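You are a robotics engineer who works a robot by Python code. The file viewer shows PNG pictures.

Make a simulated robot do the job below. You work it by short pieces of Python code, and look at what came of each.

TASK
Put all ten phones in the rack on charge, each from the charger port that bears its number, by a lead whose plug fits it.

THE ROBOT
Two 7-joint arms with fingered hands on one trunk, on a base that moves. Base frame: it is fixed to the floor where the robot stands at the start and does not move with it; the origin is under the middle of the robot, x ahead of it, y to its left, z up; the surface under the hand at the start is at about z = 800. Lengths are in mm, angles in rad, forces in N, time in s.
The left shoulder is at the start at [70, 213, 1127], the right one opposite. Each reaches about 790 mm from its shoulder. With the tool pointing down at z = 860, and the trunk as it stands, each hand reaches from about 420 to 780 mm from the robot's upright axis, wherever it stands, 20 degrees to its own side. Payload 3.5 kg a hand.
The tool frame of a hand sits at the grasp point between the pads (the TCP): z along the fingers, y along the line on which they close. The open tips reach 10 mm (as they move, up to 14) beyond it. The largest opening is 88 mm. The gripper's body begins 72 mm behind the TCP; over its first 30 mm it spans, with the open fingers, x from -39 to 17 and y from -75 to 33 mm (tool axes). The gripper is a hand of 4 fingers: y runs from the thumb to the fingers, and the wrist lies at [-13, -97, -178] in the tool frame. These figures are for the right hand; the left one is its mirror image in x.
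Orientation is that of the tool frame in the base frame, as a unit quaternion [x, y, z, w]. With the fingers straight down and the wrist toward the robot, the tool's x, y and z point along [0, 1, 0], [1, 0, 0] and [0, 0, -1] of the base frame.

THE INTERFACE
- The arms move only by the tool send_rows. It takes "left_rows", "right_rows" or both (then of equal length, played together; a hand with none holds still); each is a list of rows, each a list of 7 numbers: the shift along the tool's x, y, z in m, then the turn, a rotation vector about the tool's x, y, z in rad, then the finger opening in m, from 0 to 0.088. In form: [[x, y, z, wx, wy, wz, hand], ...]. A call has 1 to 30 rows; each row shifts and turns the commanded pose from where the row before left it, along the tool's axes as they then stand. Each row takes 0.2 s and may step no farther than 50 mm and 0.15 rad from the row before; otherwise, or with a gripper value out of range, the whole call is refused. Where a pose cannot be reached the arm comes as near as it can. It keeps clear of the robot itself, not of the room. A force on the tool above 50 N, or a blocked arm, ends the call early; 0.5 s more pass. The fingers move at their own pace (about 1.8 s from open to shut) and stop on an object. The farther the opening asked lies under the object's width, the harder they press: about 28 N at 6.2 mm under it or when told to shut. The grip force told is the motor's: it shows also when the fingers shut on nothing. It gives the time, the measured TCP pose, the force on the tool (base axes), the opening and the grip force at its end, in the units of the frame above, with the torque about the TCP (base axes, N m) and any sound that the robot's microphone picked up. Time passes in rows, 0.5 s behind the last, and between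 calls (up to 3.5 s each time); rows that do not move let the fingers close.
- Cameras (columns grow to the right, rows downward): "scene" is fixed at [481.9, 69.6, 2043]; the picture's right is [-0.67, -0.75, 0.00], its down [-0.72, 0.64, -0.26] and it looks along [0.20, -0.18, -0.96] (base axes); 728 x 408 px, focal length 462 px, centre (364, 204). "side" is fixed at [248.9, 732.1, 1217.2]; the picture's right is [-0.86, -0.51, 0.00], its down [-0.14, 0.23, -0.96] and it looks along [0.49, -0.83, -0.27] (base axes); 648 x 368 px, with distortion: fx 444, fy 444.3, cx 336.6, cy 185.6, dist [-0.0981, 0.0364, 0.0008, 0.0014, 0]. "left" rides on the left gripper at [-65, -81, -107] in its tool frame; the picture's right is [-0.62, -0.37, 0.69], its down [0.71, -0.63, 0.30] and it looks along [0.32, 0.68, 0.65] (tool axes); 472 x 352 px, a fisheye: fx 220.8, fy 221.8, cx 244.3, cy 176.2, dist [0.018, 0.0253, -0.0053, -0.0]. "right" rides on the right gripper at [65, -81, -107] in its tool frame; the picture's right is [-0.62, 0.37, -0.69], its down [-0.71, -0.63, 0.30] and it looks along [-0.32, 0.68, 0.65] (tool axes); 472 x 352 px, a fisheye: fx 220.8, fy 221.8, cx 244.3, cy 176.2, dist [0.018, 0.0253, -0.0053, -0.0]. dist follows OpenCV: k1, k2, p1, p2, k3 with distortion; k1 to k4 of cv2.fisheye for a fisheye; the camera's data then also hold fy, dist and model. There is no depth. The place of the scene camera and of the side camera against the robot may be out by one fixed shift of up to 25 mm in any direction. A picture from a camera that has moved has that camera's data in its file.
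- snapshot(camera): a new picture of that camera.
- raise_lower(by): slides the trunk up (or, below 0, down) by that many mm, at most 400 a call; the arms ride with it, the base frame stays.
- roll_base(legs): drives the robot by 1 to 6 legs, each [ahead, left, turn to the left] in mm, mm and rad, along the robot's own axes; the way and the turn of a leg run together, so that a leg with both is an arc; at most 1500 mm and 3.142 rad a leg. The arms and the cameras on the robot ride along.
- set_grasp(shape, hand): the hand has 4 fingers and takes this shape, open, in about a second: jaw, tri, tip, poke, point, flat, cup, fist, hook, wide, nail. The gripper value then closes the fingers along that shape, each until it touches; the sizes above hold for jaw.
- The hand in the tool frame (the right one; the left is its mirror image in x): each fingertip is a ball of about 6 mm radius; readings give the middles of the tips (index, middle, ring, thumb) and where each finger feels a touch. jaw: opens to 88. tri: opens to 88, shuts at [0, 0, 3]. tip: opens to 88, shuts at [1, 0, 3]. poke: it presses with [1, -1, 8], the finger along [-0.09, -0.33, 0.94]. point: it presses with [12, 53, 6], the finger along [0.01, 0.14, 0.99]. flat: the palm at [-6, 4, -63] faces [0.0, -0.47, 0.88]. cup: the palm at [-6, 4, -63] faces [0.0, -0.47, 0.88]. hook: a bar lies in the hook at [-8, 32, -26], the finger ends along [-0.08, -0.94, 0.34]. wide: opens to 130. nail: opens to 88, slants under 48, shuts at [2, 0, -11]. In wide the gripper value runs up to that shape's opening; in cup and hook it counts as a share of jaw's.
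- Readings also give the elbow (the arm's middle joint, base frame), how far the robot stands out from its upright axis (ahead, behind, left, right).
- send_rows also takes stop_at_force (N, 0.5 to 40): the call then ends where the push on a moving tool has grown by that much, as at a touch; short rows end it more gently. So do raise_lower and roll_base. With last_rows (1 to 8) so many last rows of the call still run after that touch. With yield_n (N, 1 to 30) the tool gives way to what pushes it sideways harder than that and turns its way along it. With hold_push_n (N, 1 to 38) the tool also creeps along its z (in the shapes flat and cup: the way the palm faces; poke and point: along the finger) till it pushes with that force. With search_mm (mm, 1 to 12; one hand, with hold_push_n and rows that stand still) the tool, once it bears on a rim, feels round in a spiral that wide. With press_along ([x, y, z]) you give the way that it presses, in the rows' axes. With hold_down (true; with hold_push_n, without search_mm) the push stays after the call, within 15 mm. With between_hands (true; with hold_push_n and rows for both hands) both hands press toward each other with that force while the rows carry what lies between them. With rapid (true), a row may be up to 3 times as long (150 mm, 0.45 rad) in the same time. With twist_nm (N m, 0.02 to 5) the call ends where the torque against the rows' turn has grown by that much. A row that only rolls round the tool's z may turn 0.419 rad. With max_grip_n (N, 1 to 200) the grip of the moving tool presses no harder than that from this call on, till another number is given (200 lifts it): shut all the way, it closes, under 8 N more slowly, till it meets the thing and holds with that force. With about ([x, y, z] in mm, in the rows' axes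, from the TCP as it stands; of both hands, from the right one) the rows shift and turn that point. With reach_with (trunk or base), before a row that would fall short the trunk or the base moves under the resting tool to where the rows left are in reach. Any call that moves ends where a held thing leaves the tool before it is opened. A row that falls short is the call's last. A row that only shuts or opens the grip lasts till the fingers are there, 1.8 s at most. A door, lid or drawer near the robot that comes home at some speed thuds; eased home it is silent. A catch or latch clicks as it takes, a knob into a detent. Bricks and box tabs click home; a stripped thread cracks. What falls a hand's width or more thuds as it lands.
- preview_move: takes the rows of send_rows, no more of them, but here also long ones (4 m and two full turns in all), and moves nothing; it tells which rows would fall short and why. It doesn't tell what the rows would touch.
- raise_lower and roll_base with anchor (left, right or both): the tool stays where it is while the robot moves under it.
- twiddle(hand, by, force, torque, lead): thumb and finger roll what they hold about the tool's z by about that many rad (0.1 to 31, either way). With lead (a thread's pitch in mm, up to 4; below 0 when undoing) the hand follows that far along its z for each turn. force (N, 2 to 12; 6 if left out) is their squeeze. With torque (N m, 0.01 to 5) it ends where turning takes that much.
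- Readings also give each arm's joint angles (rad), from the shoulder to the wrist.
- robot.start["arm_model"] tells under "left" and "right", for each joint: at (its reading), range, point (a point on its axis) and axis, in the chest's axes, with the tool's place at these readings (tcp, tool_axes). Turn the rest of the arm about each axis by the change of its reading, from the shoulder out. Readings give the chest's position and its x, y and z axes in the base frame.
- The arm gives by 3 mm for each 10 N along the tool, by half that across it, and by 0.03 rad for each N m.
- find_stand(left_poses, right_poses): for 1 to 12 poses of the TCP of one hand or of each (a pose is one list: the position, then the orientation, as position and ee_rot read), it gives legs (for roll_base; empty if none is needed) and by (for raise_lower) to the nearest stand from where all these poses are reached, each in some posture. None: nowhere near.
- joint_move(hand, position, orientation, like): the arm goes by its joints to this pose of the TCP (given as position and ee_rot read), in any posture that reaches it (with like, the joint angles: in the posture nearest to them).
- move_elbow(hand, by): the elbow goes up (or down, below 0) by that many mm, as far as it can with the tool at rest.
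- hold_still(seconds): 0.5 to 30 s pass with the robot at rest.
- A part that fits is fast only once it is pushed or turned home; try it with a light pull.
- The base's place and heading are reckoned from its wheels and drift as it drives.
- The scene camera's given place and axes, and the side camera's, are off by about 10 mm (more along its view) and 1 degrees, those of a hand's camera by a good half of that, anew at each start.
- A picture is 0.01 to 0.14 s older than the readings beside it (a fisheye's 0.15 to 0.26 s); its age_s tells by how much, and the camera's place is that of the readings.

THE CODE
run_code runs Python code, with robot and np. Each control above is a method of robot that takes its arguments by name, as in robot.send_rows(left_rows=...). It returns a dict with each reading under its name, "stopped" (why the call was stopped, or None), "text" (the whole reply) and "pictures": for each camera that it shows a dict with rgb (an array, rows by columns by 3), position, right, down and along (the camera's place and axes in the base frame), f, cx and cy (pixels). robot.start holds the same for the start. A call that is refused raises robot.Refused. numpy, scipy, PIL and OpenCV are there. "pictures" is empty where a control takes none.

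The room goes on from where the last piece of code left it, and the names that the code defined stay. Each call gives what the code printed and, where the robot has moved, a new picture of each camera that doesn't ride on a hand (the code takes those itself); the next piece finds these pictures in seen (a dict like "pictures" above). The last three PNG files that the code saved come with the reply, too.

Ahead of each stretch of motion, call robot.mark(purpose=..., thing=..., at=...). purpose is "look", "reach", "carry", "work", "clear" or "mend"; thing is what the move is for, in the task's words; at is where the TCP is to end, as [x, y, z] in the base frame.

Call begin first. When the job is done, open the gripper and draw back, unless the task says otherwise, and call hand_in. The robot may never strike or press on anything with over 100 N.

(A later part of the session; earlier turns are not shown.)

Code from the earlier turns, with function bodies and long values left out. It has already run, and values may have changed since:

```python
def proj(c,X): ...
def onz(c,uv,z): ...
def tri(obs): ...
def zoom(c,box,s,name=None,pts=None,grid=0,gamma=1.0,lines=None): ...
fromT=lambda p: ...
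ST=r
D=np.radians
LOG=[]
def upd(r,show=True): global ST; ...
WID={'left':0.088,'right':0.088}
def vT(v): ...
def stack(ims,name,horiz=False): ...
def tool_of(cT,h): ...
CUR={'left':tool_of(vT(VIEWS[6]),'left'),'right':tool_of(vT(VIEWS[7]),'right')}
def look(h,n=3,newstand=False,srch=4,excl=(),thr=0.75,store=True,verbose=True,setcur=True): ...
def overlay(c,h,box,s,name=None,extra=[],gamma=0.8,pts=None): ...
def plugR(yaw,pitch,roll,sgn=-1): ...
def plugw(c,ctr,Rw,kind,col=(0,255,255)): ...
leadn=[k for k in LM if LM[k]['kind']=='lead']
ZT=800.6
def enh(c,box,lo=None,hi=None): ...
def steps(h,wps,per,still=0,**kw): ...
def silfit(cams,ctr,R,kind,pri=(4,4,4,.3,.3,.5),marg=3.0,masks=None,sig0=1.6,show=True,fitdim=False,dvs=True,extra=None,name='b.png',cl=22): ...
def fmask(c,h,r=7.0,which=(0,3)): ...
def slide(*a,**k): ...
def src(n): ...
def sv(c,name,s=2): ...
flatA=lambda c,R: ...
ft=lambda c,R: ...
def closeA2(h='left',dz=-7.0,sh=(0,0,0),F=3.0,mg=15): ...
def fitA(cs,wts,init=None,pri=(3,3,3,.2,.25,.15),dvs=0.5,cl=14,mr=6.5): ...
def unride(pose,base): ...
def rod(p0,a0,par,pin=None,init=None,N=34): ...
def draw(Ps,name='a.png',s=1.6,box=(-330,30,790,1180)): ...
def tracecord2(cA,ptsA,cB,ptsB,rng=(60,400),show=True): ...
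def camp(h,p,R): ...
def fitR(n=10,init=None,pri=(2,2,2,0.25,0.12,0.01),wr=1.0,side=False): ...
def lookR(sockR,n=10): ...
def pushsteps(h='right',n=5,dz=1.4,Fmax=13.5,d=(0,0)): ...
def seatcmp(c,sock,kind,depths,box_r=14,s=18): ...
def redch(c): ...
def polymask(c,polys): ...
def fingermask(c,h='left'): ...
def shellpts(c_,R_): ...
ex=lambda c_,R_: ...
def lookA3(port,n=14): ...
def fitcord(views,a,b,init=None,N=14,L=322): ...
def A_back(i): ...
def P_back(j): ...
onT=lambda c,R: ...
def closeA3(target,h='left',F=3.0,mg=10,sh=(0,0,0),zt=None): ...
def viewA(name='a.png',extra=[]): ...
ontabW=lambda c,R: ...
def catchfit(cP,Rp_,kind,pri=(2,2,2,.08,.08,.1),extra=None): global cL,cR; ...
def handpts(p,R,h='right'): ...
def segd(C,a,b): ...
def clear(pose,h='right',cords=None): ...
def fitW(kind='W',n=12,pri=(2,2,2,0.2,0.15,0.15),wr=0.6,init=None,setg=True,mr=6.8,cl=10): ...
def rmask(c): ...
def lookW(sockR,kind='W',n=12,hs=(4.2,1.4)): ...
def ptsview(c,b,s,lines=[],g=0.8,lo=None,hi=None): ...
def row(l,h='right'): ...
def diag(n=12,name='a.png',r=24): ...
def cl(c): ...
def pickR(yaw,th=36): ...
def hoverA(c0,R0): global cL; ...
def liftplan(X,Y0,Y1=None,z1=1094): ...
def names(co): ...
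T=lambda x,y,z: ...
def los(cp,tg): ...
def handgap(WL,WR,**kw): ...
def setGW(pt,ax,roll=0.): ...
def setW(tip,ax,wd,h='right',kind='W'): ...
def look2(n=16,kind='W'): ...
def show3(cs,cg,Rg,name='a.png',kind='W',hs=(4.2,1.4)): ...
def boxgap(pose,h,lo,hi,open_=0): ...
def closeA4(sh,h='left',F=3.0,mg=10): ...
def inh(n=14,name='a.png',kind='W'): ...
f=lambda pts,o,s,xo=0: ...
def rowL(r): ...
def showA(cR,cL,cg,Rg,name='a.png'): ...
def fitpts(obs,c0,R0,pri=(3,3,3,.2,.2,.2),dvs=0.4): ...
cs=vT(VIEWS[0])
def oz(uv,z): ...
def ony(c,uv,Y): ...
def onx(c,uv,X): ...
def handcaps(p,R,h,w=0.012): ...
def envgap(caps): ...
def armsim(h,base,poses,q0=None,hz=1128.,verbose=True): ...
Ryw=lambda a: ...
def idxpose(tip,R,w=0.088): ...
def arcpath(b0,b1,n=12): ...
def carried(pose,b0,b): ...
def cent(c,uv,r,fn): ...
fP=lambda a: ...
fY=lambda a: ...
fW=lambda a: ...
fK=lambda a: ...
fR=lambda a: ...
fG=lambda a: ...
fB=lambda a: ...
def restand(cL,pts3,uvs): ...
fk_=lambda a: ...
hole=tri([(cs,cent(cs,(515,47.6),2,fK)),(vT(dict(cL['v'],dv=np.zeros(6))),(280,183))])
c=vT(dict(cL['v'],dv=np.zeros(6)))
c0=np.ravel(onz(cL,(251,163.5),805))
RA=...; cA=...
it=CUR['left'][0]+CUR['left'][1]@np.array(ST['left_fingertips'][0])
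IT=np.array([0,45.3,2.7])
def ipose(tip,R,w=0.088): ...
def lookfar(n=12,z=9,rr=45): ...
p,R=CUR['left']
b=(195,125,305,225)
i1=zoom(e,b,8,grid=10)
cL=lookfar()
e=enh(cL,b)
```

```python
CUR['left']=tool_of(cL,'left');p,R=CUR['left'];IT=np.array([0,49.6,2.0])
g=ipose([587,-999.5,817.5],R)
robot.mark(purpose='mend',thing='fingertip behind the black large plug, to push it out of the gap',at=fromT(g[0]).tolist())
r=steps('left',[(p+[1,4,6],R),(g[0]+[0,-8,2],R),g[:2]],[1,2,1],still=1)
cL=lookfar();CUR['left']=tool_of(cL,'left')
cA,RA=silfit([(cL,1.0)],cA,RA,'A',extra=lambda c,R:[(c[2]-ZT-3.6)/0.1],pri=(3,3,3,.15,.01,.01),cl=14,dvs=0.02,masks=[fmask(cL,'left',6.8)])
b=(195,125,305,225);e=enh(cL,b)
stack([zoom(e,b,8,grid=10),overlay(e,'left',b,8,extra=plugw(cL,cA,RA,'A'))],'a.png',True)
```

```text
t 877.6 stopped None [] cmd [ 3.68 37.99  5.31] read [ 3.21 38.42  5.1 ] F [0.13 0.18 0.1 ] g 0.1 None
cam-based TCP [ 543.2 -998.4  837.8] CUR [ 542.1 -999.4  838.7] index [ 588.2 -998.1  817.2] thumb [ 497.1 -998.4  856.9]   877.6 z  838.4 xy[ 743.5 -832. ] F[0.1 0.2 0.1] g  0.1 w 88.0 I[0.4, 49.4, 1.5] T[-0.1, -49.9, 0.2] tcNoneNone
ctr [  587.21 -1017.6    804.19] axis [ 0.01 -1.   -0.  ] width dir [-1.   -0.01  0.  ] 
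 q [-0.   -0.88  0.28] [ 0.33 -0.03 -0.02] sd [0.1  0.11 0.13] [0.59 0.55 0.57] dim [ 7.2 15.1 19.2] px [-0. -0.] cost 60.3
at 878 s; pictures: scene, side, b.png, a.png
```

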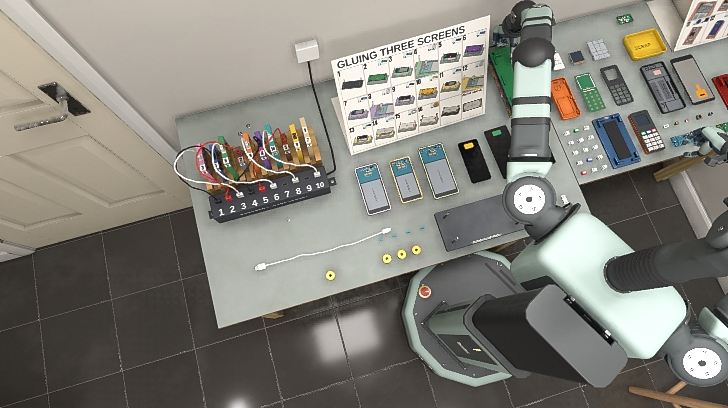

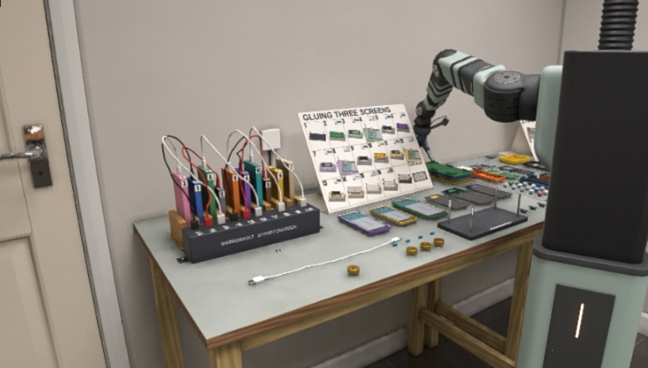

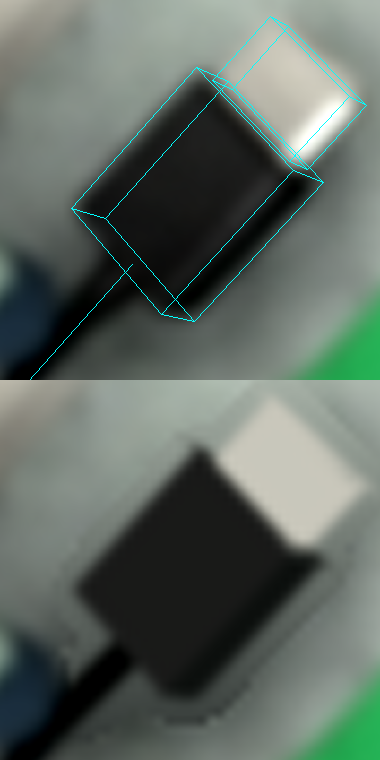

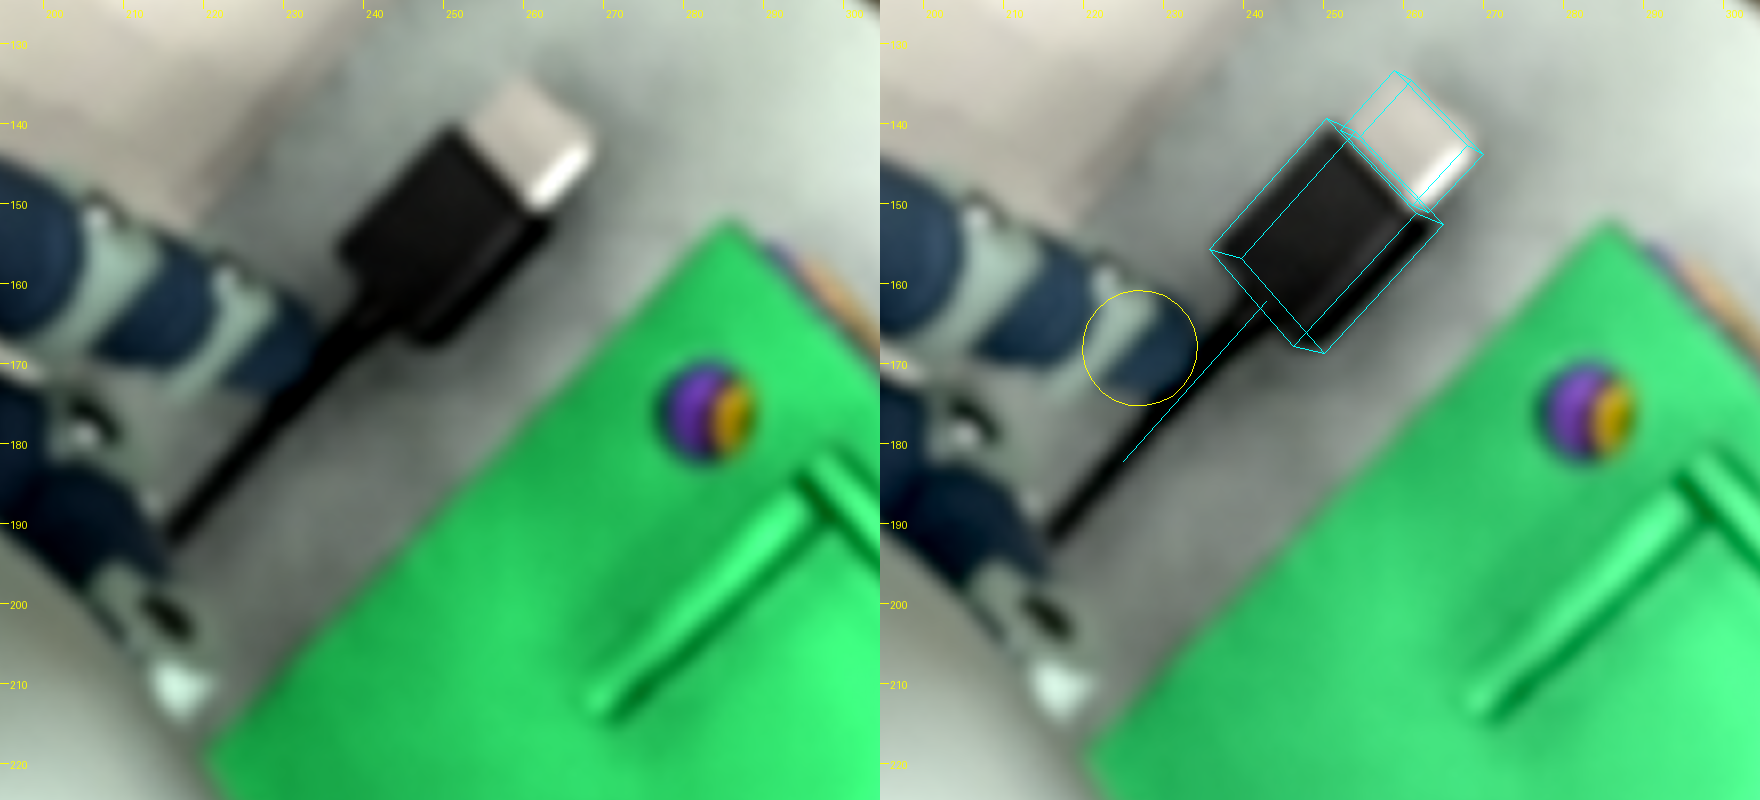

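```python
p,R=CUR['left']
robot.mark(purpose='work',thing='push the black lead\'s large plug out of the gap behind the frames',at=fromT(p+[-28,-100,-8]).tolist())
r=steps('left',[(p+[-0.5,-1.5,-12],R)],[5],stop_at_force=2)
print(row(LOG[-1],'left'))
r=slide('left',1.5,[0,-22,0],n=4,still=0)
cL=lookfar()
b=(195,125,305,225);e=enh(cL,b)
stack([zoom(e,b,8,grid=10),overlay(e,'left',b,8,extra=plugw(cL,cA,RA,'A'))],'a.png',True)
```

```text
t 879.2 stopped stopped in row 5 (left hand): the force  [] cmd [ -0.5  -1.5 -12. ] read [ 1.28 -2.15 -7.1 ] F [0.69 0.61 0.4 ] g 0.0 left_touch: [[0.1, 50.5, 6.0], -, -, -]
  879.2 z  831.3 xy[ 743.6 -834.5] F[0.7 0.6 0.4] g  0.0 w 81.5 I[0.6, 50.3, 0.7] T[-0.1, -49.9, 0.2] tc[0.1, 50.5, 6.0]None
t 880.6 stopped: None []
  left T [  544.2 -1022.4   829.2] F [0.4 0.8 0.1] w 80.6 g 0.0 q [ 1.93  0.69  0.13  0.92  0.51 -0.61  0.09] 
moved [ -0.45 -21.32  -2.1 ] meanF [0.38 0.77 0.1 ]
cam-based TCP [  542.7 -1023.    828.1] CUR [  542.5 -1020.6   828.5] index [  582.4 -1023.4   807.8] thumb [  496.7 -1023.1   847.4]   880.6 z  829.2 xy[ 733. -853.] F[0.4 0.8 0.1] g  0.0 w 80.6 I[-0.2, 44.5, 3.2] T[-0.1, -49.9, 0.2] tcNoneNone
at 881 s; pictures: scene, side, a.png
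```

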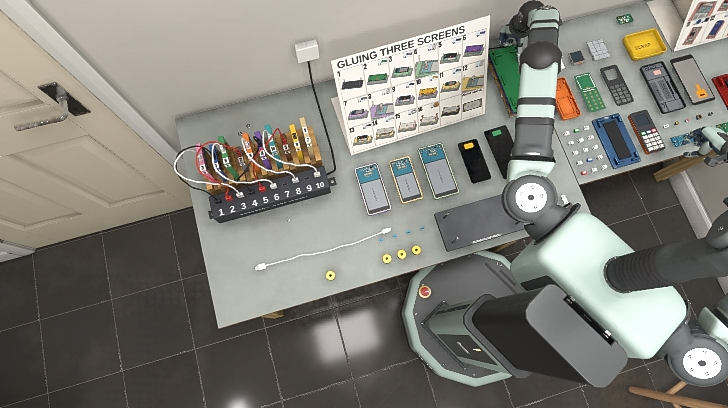

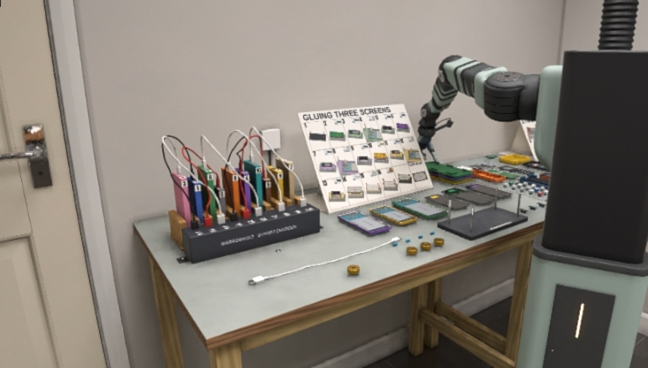

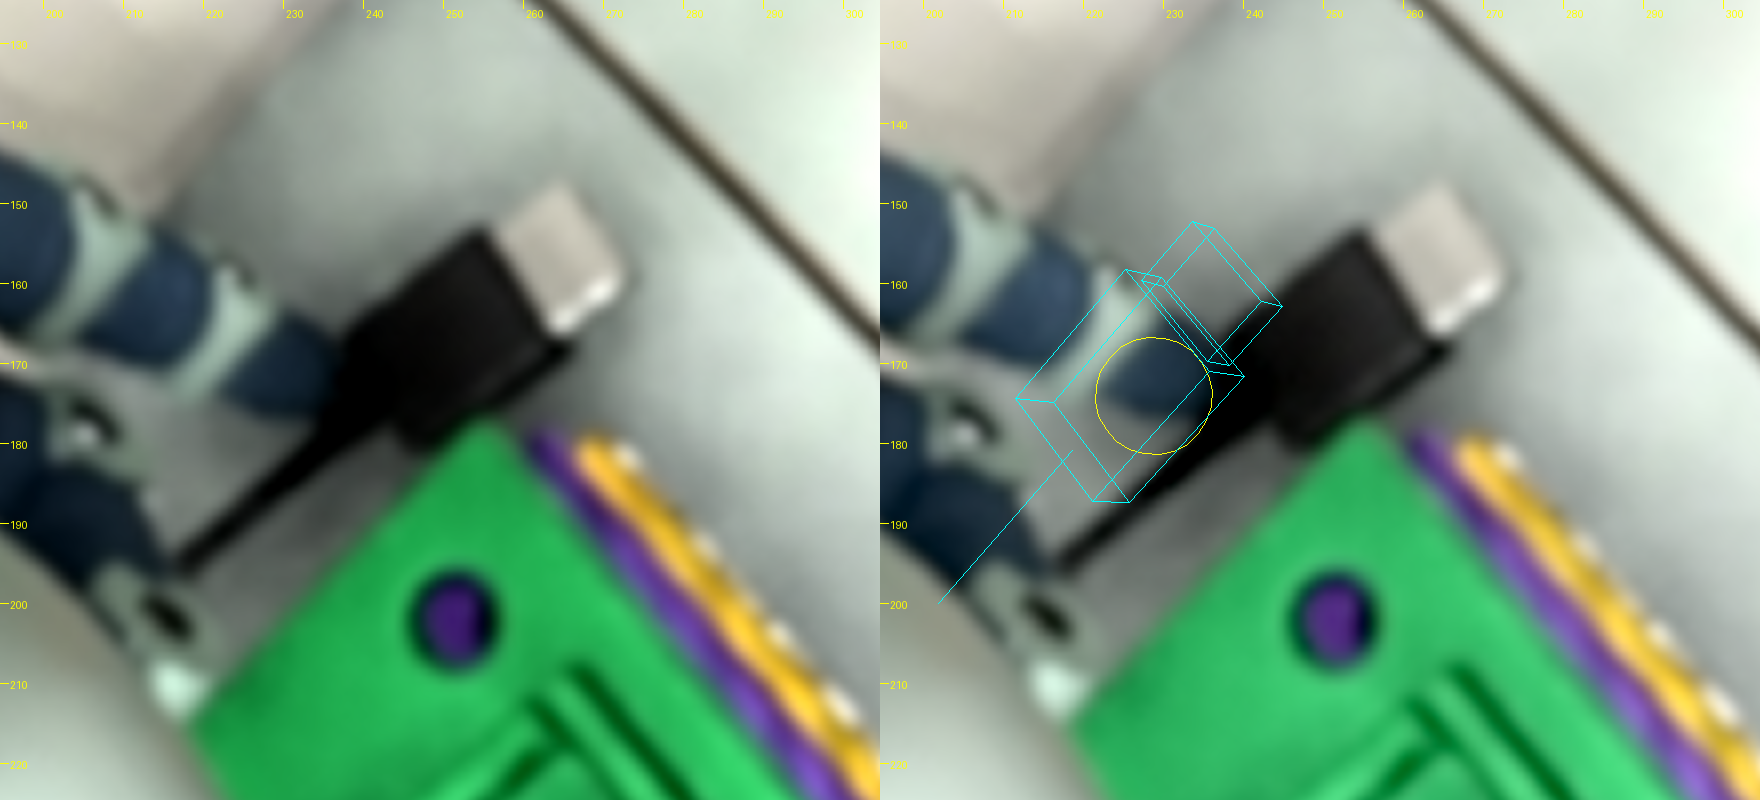

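```python
r=robot.snapshot(camera='left');print({k:r[k] for k in r if k.startswith('left_') or k=='t'})
if 'left_fingertips' in r: upd(r,False)
cL=lookfar();CUR['left']=tool_of(cL,'left')
c0=np.ravel(onz(cL,(251,166.5),805));c0[2]=ZT+3.6
cA,RA=silfit([(cL,1.0)],c0,plugR(D(-10),0,0,-1),'A',extra=lambda c,R:[(c[2]-ZT-3.6)/0.1],pri=(3,3,3,.15,.01,.01),cl=14,dvs=0.02,masks=[fmask(cL,'left',6.8)])
b=(195,125,305,225);e=enh(cL,b)
stack([zoom(e,b,8,grid=10),overlay(e,'left',b,8,extra=plugw(cL,cA,RA,'A'))],'a.png',True)
```

```text
{}
cam-based TCP [  542.7 -1023.    828.1] CUR [  542.5 -1020.6   828.5] index [  582.4 -1023.4   807.8] thumb [  496.7 -1023.1   847.4]   880.6 z  829.2 xy[ 733. -853.] F[0.4 0.8 0.1] g  0.0 w 80.6 I[-0.2, 44.5, 3.2] T[-0.1, -49.9, 0.2] tcNoneNone
ctr [  573.1  -1038.29   804.19] axis [-0.15 -0.99 -0.  ] width dir [-0.99  0.15 -0.  ] 
 q [-0.01  0.75 -0.12] [ 1.17 -0.09  0.01] sd [0.1  0.11 0.14] [0.58 0.56 0.57] dim [ 7.2 15.1 19.2] px [-0. -0.] cost 66.1
at 881 s; pictures: b.png, a.png
```

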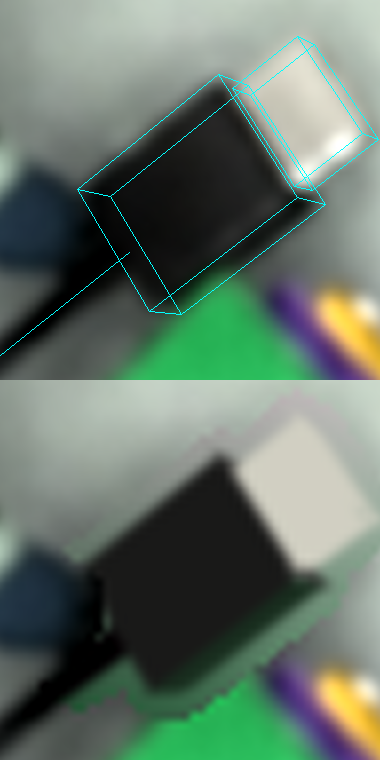

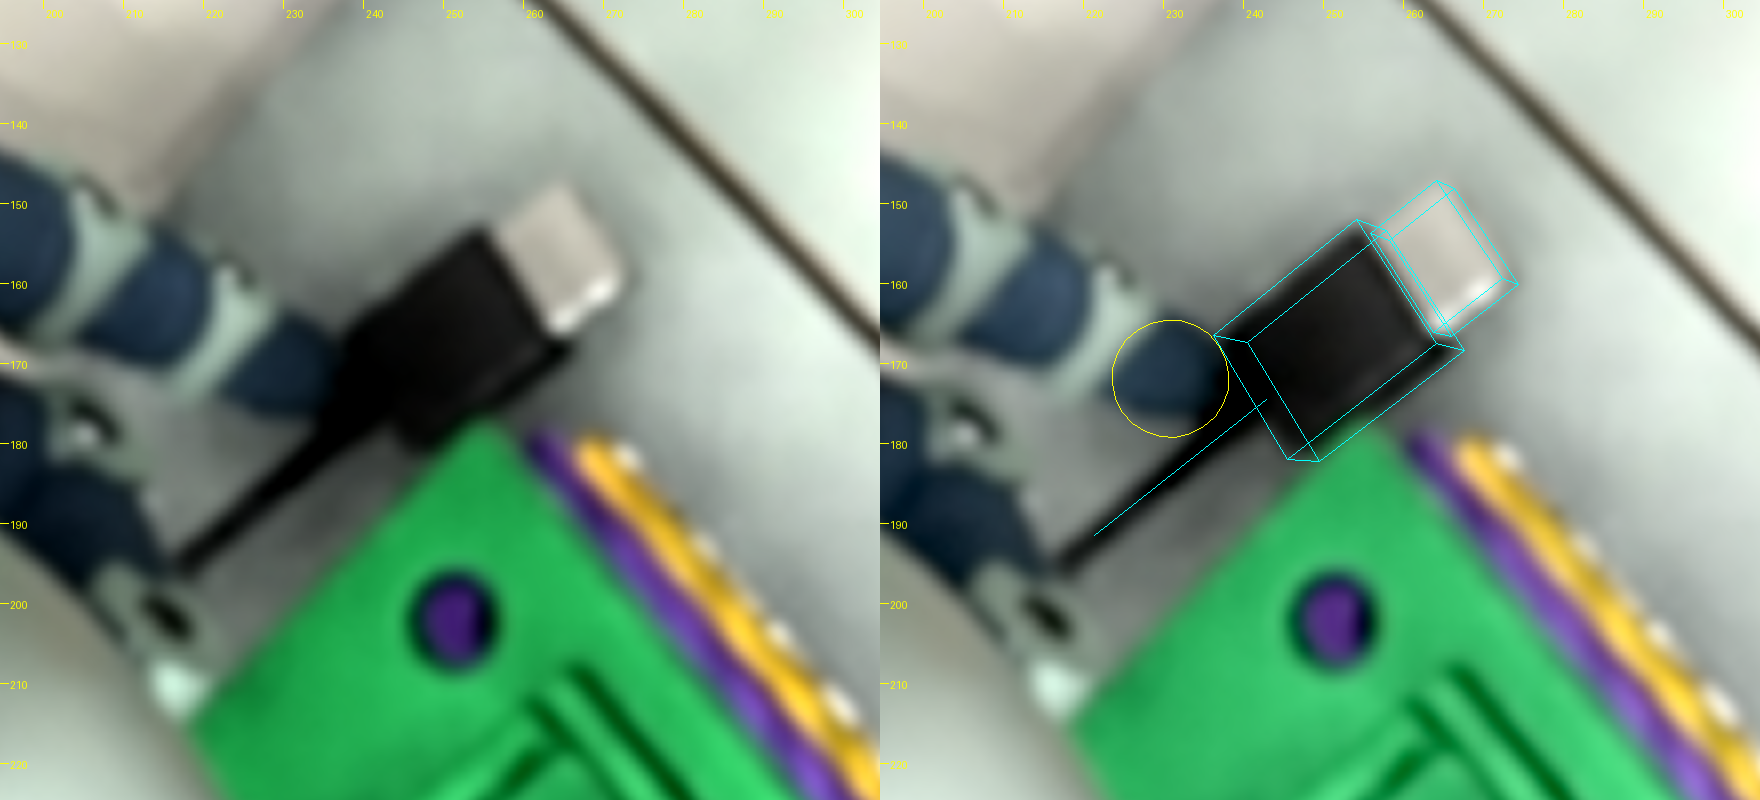

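```python
p,R=CUR['left'];WID['left']=0.076
r=steps('left',[(p+[0,-3,-0.3],R),(p+[-4,-36,-0.3],R)],[1,4])
def fitfar(yaw0,guess=None):
    global cL,cA,RA
    cL=lookfar();CUR['left']=tool_of(cL,'left')
    it=CUR['left'][0]+CUR['left'][1]@np.array(ST['left_fingertips'][0])
    b=(195,115,315,225);a=cL['rgb'].max(-1)
    if guess is None:
        from scipy.ndimage import uniform_filter
        m=uniform_filter(a,11)[130:200,236:290];j,i=np.unravel_index(m.argmin(),m.shape);guess=(236+i,130+j)
    c0=np.ravel(onz(cL,guess,805));c0[2]=ZT+3.6
    cA,RA=silfit([(cL,1.0)],c0,plugR(D(yaw0),0,0,-1),'A',extra=lambda c,R:[(c[2]-ZT-3.6)/0.1],pri=(3,3,3,.15,.01,.01),cl=14,dvs=0.02,masks=[fmask(cL,'left',6.8)])
    print('yaw',np.degrees(np.arctan2(RA[0,2],-RA[1,2])).round(1),'tip in plug frame',(RA.T@(it-cA)).round(1))
    e=enh(cL,b);stack([zoom(e,b,7,grid=10),overlay(e,'left',b,7,extra=plugw(cL,cA,RA,'A'))],'a.png',True)
fitfar(-12)
```

```text
t 883.0 stopped None [] cmd [ -4.  -36.   -0.3] read [ -3.57 -34.4    0.4 ] F [-0.31 -0.06  0.6 ] g 0.1 None
cam-based TCP [  540.4 -1056.1   829.7] CUR [  538.7 -1059.    827.8] index [  579.9 -1056.2   809.6] thumb [  497.3 -1056.4   844.2]   883.0 z  829.6 xy[ 713.4 -881.5] F[-0.3 -0.1  0.6] g  0.1 w 75.1 I[0.2, 44.2, 3.1] T[-0.2, -45.3, 3.5] tcNoneNone
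ctr [  565.93 -1055.64   804.19] axis [-0.09 -1.    0.  ] width dir [-1.    0.09  0.  ] 
 q [-0.01 -1.27  1.82] [ 7.1   0.24 -0.16] sd [0.1  0.19 0.19] [0.89 0.57 0.57] dim [ 7.2 15.1 19.2] px [-0.  0.] cost 181.5
yaw -4.9 tip in plug frame [  5.5 -13.9  -0.6]
at 883 s; pictures: scene, side, b.png, a.png
```

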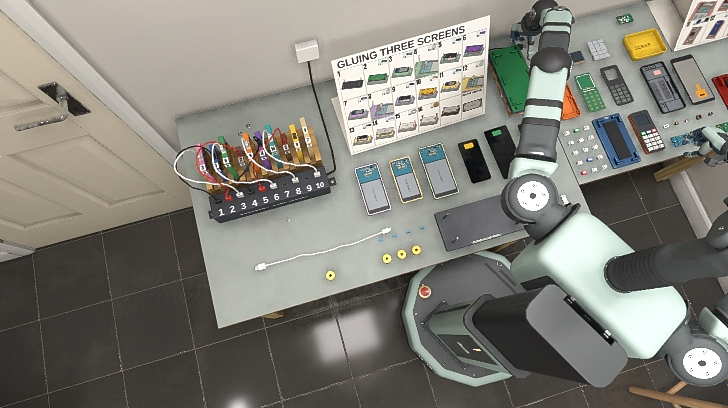

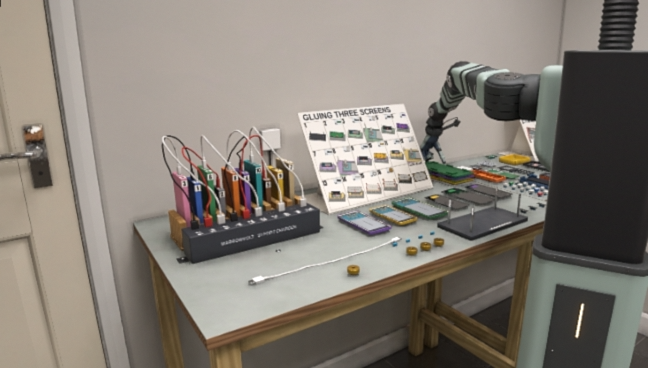

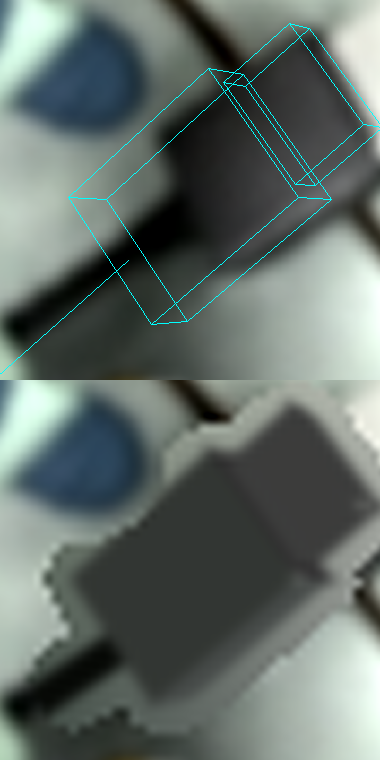

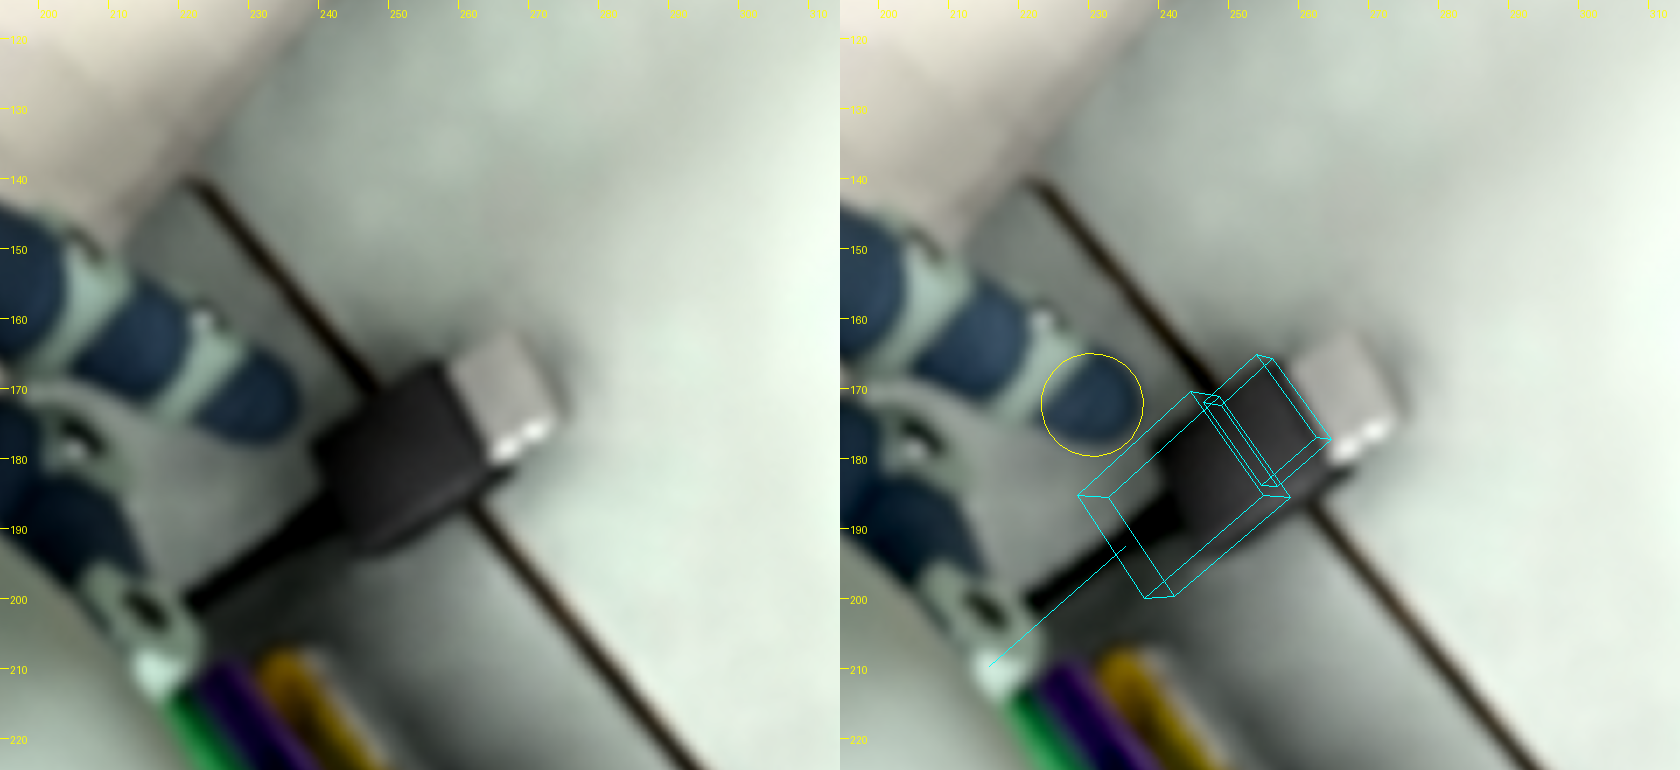

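```python
fitfar(-15,(252,179))
```

```text
cam-based TCP [  540.4 -1056.1   829.7] CUR [  540.4 -1056.1   829.7] index [  579.9 -1056.2   809.6] thumb [  497.3 -1056.4   844.2]   883.0 z  829.6 xy[ 713.4 -881.5] F[-0.3 -0.1  0.6] g  0.1 w 75.1 I[0.2, 44.2, 3.1] T[-0.2, -45.3, 3.5] tcNoneNone
ctr [  564.31 -1065.41   804.21] axis [-0.35 -0.94 -0.  ] width dir [-0.94  0.35  0.  ] 
 q [ 0.01 -0.21  0.29] [-5.61 -0.2  -0.01] sd [0.1  0.15 0.16] [0.78 0.56 0.56] dim [ 7.2 15.1 19.2] px [0. 0.] cost 145.8
yaw -20.6 tip in plug frame [  5.4 -11.3 -14.2]
at 883 s; pictures: b.png, a.png
```

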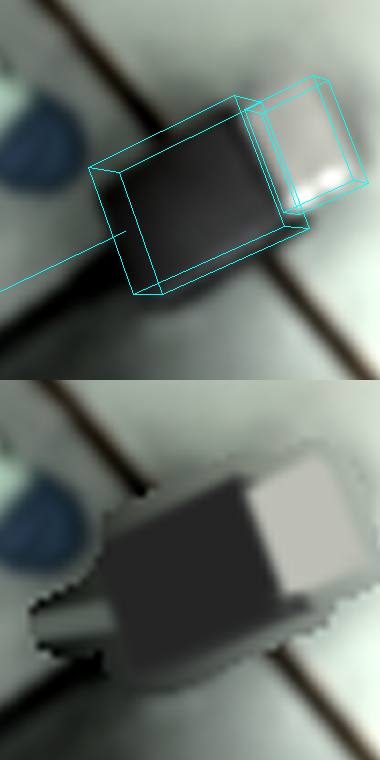

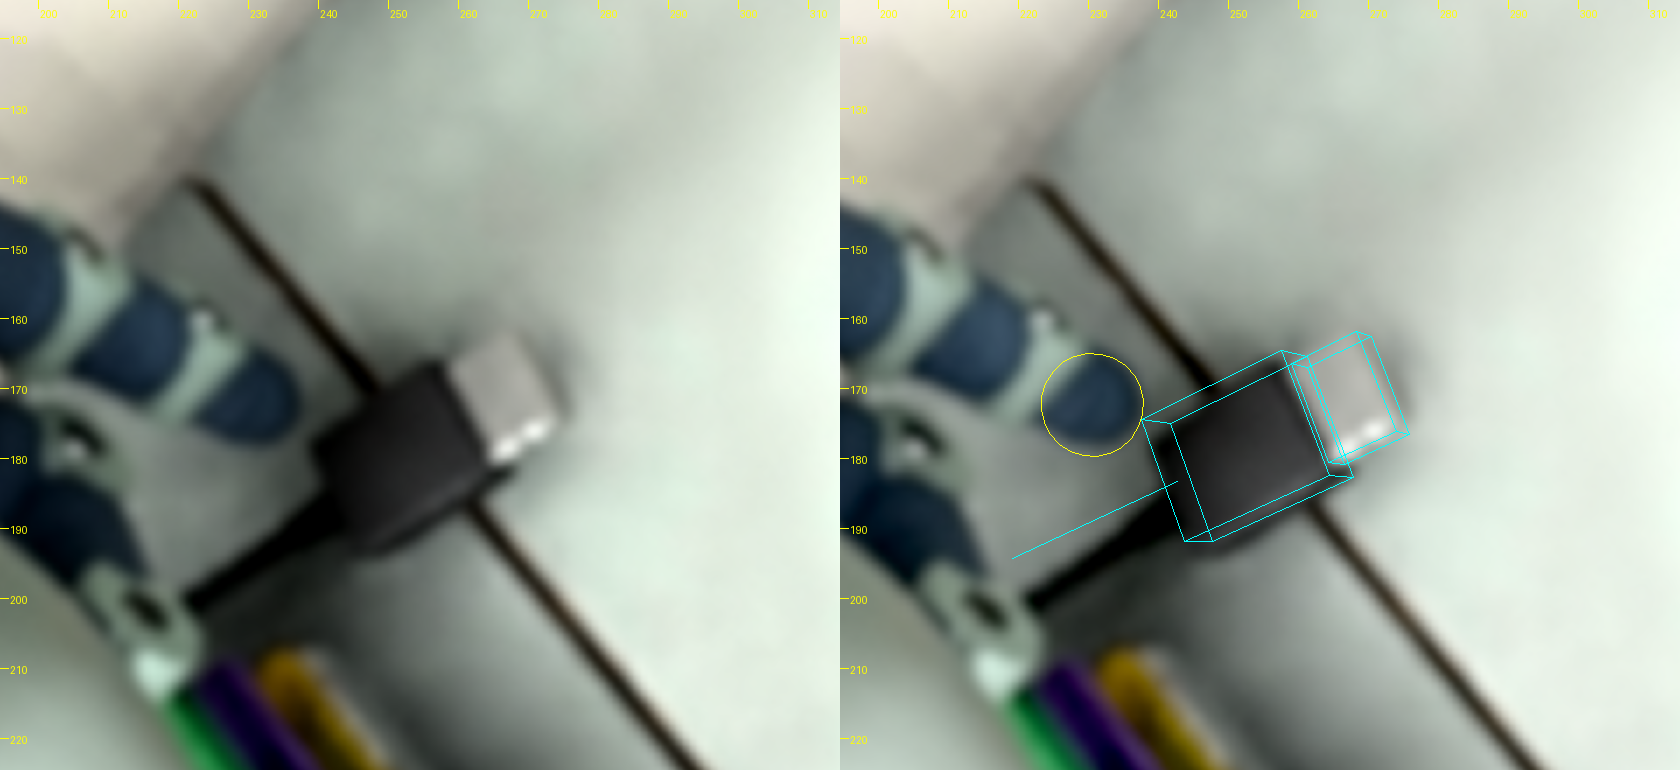

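```python
IT=np.array([0,44.3,3.1]);p,R=CUR['left']
wp=[ipose(x,R)[:2] for x in ([578,-1049,808.3],[572.3,-1050,807.2],[563.5,-1075,807.0])]
r=steps('left',wp,[1,1,4])
fitfar(-15)
```

```text
t 884.6 stopped None [] cmd [-16.46 -18.64  -2.62] read [-17.63 -20.31  -3.1 ] F [-0.42  0.57  0.1 ] g 0.1 left_touch: [[-3.6, 44.6, 6.5], -, [30.9, 21.8, -25.7], -]
cam-based TCP [  522.4 -1076.2   826.1] CUR [  523.9 -1074.8   827.1] index [  561.9 -1076.3   806.1] thumb [  479.3 -1076.4   840.5]   884.6 z  826.5 xy[ 688.2 -890.9] F[-0.4  0.6  0.1] g  0.1 w 75.1 I[0.2, 44.2, 3.1] T[-0.2, -45.3, 3.5] tc[-3.6, 44.6, 6.5]None
ctr [  552.98 -1079.82   804.2 ] axis [-0.32 -0.95  0.  ] width dir [-0.95  0.32  0.  ] 
 q [ 0.    0.96 -2.1 ] [-3.41  0.12 -0.11] sd [0.1  0.18 0.13] [0.81 0.56 0.56] dim [ 7.2 15.1 19.2] px [ 0. -0.] cost 136.5
yaw -18.4 tip in plug frame [ 1.9 -7.3 -6.1]
at 885 s; pictures: scene, side, b.png, a.png
```

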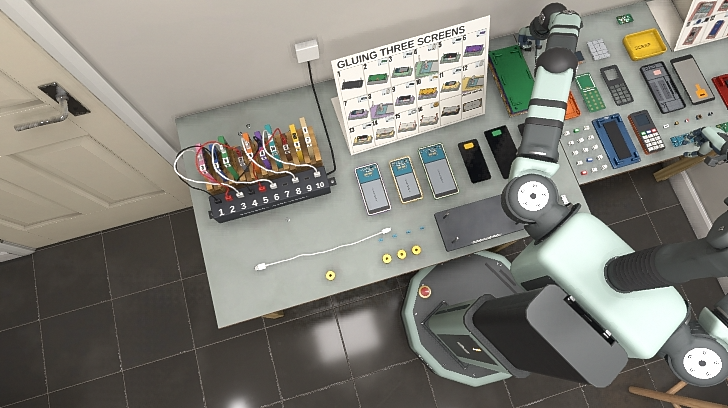

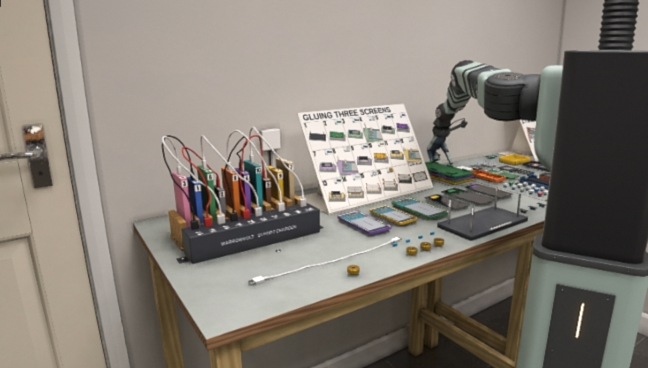

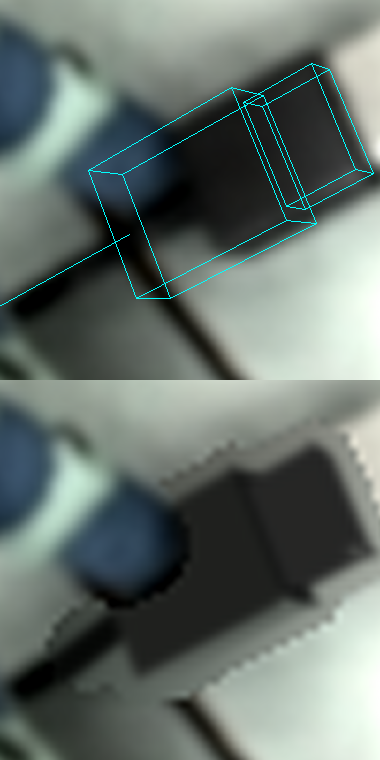

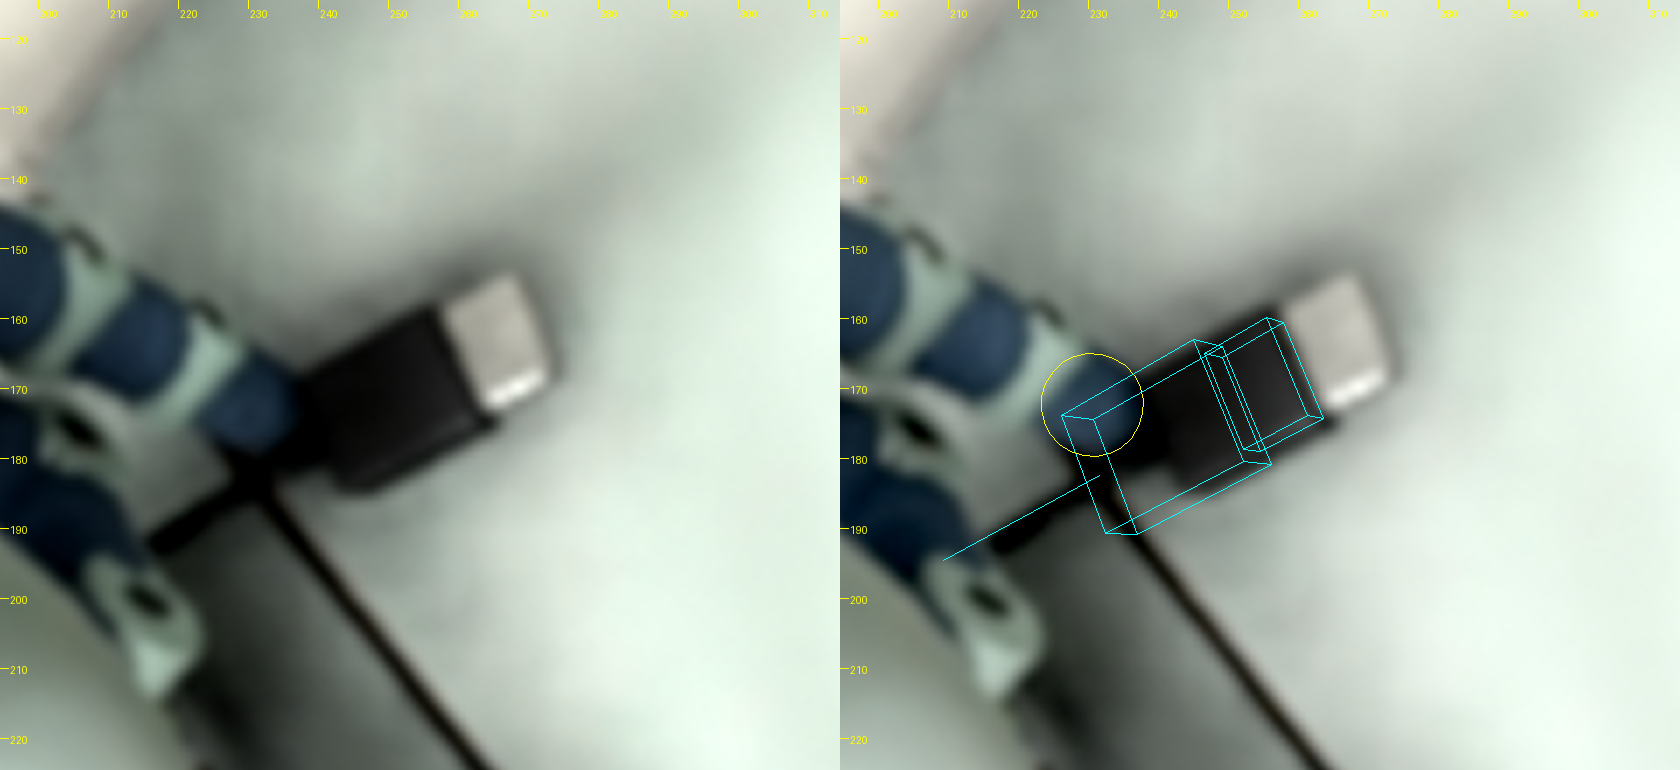

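```python
p,R=CUR['left']
r=steps('left',[(p+[-1,-4,0.6],R),(p+[-7,-26,0.6],R)],[1,3])
fitfar(-18,(252,172))
stack([zoom(cL,(0,0,472,352),3,grid=50)],'b.png',True)
```

```text
t 885.8 stopped None [] cmd [ -7.  -26.    0.6] read [ -7.38 -25.54   1.1 ] F [-0.06  0.31 -0.1 ] g 0.0 None
cam-based TCP [  514.3 -1101.7   827.6] CUR [  515.4 -1102.2   826.7] index [  553.8 -1101.8   807.5] thumb [  471.2 -1102.    842.1]   885.8 z  827.6 xy[ 669.5 -909.8] F[-0.1  0.3 -0.1] g  0.0 w 75.1 I[0.2, 44.2, 3.1] T[-0.2, -45.3, 3.5] tcNoneNone
ctr [  537.52 -1109.9    804.21] axis [-0.34 -0.94 -0.01] width dir [-0.94  0.34  0.01] 
 q [ 0.01  5.2  -3.76] [-2.03 -0.31 -0.49] sd [0.1  0.11 0.13] [0.54 0.55 0.55] dim [ 7.2 15.1 19.2] px [ 0. -0.] cost 95.7
yaw -20.0 tip in plug frame [  3.3 -12.4 -13.2]
at 886 s; pictures: scene, side, a.png, b.png
```

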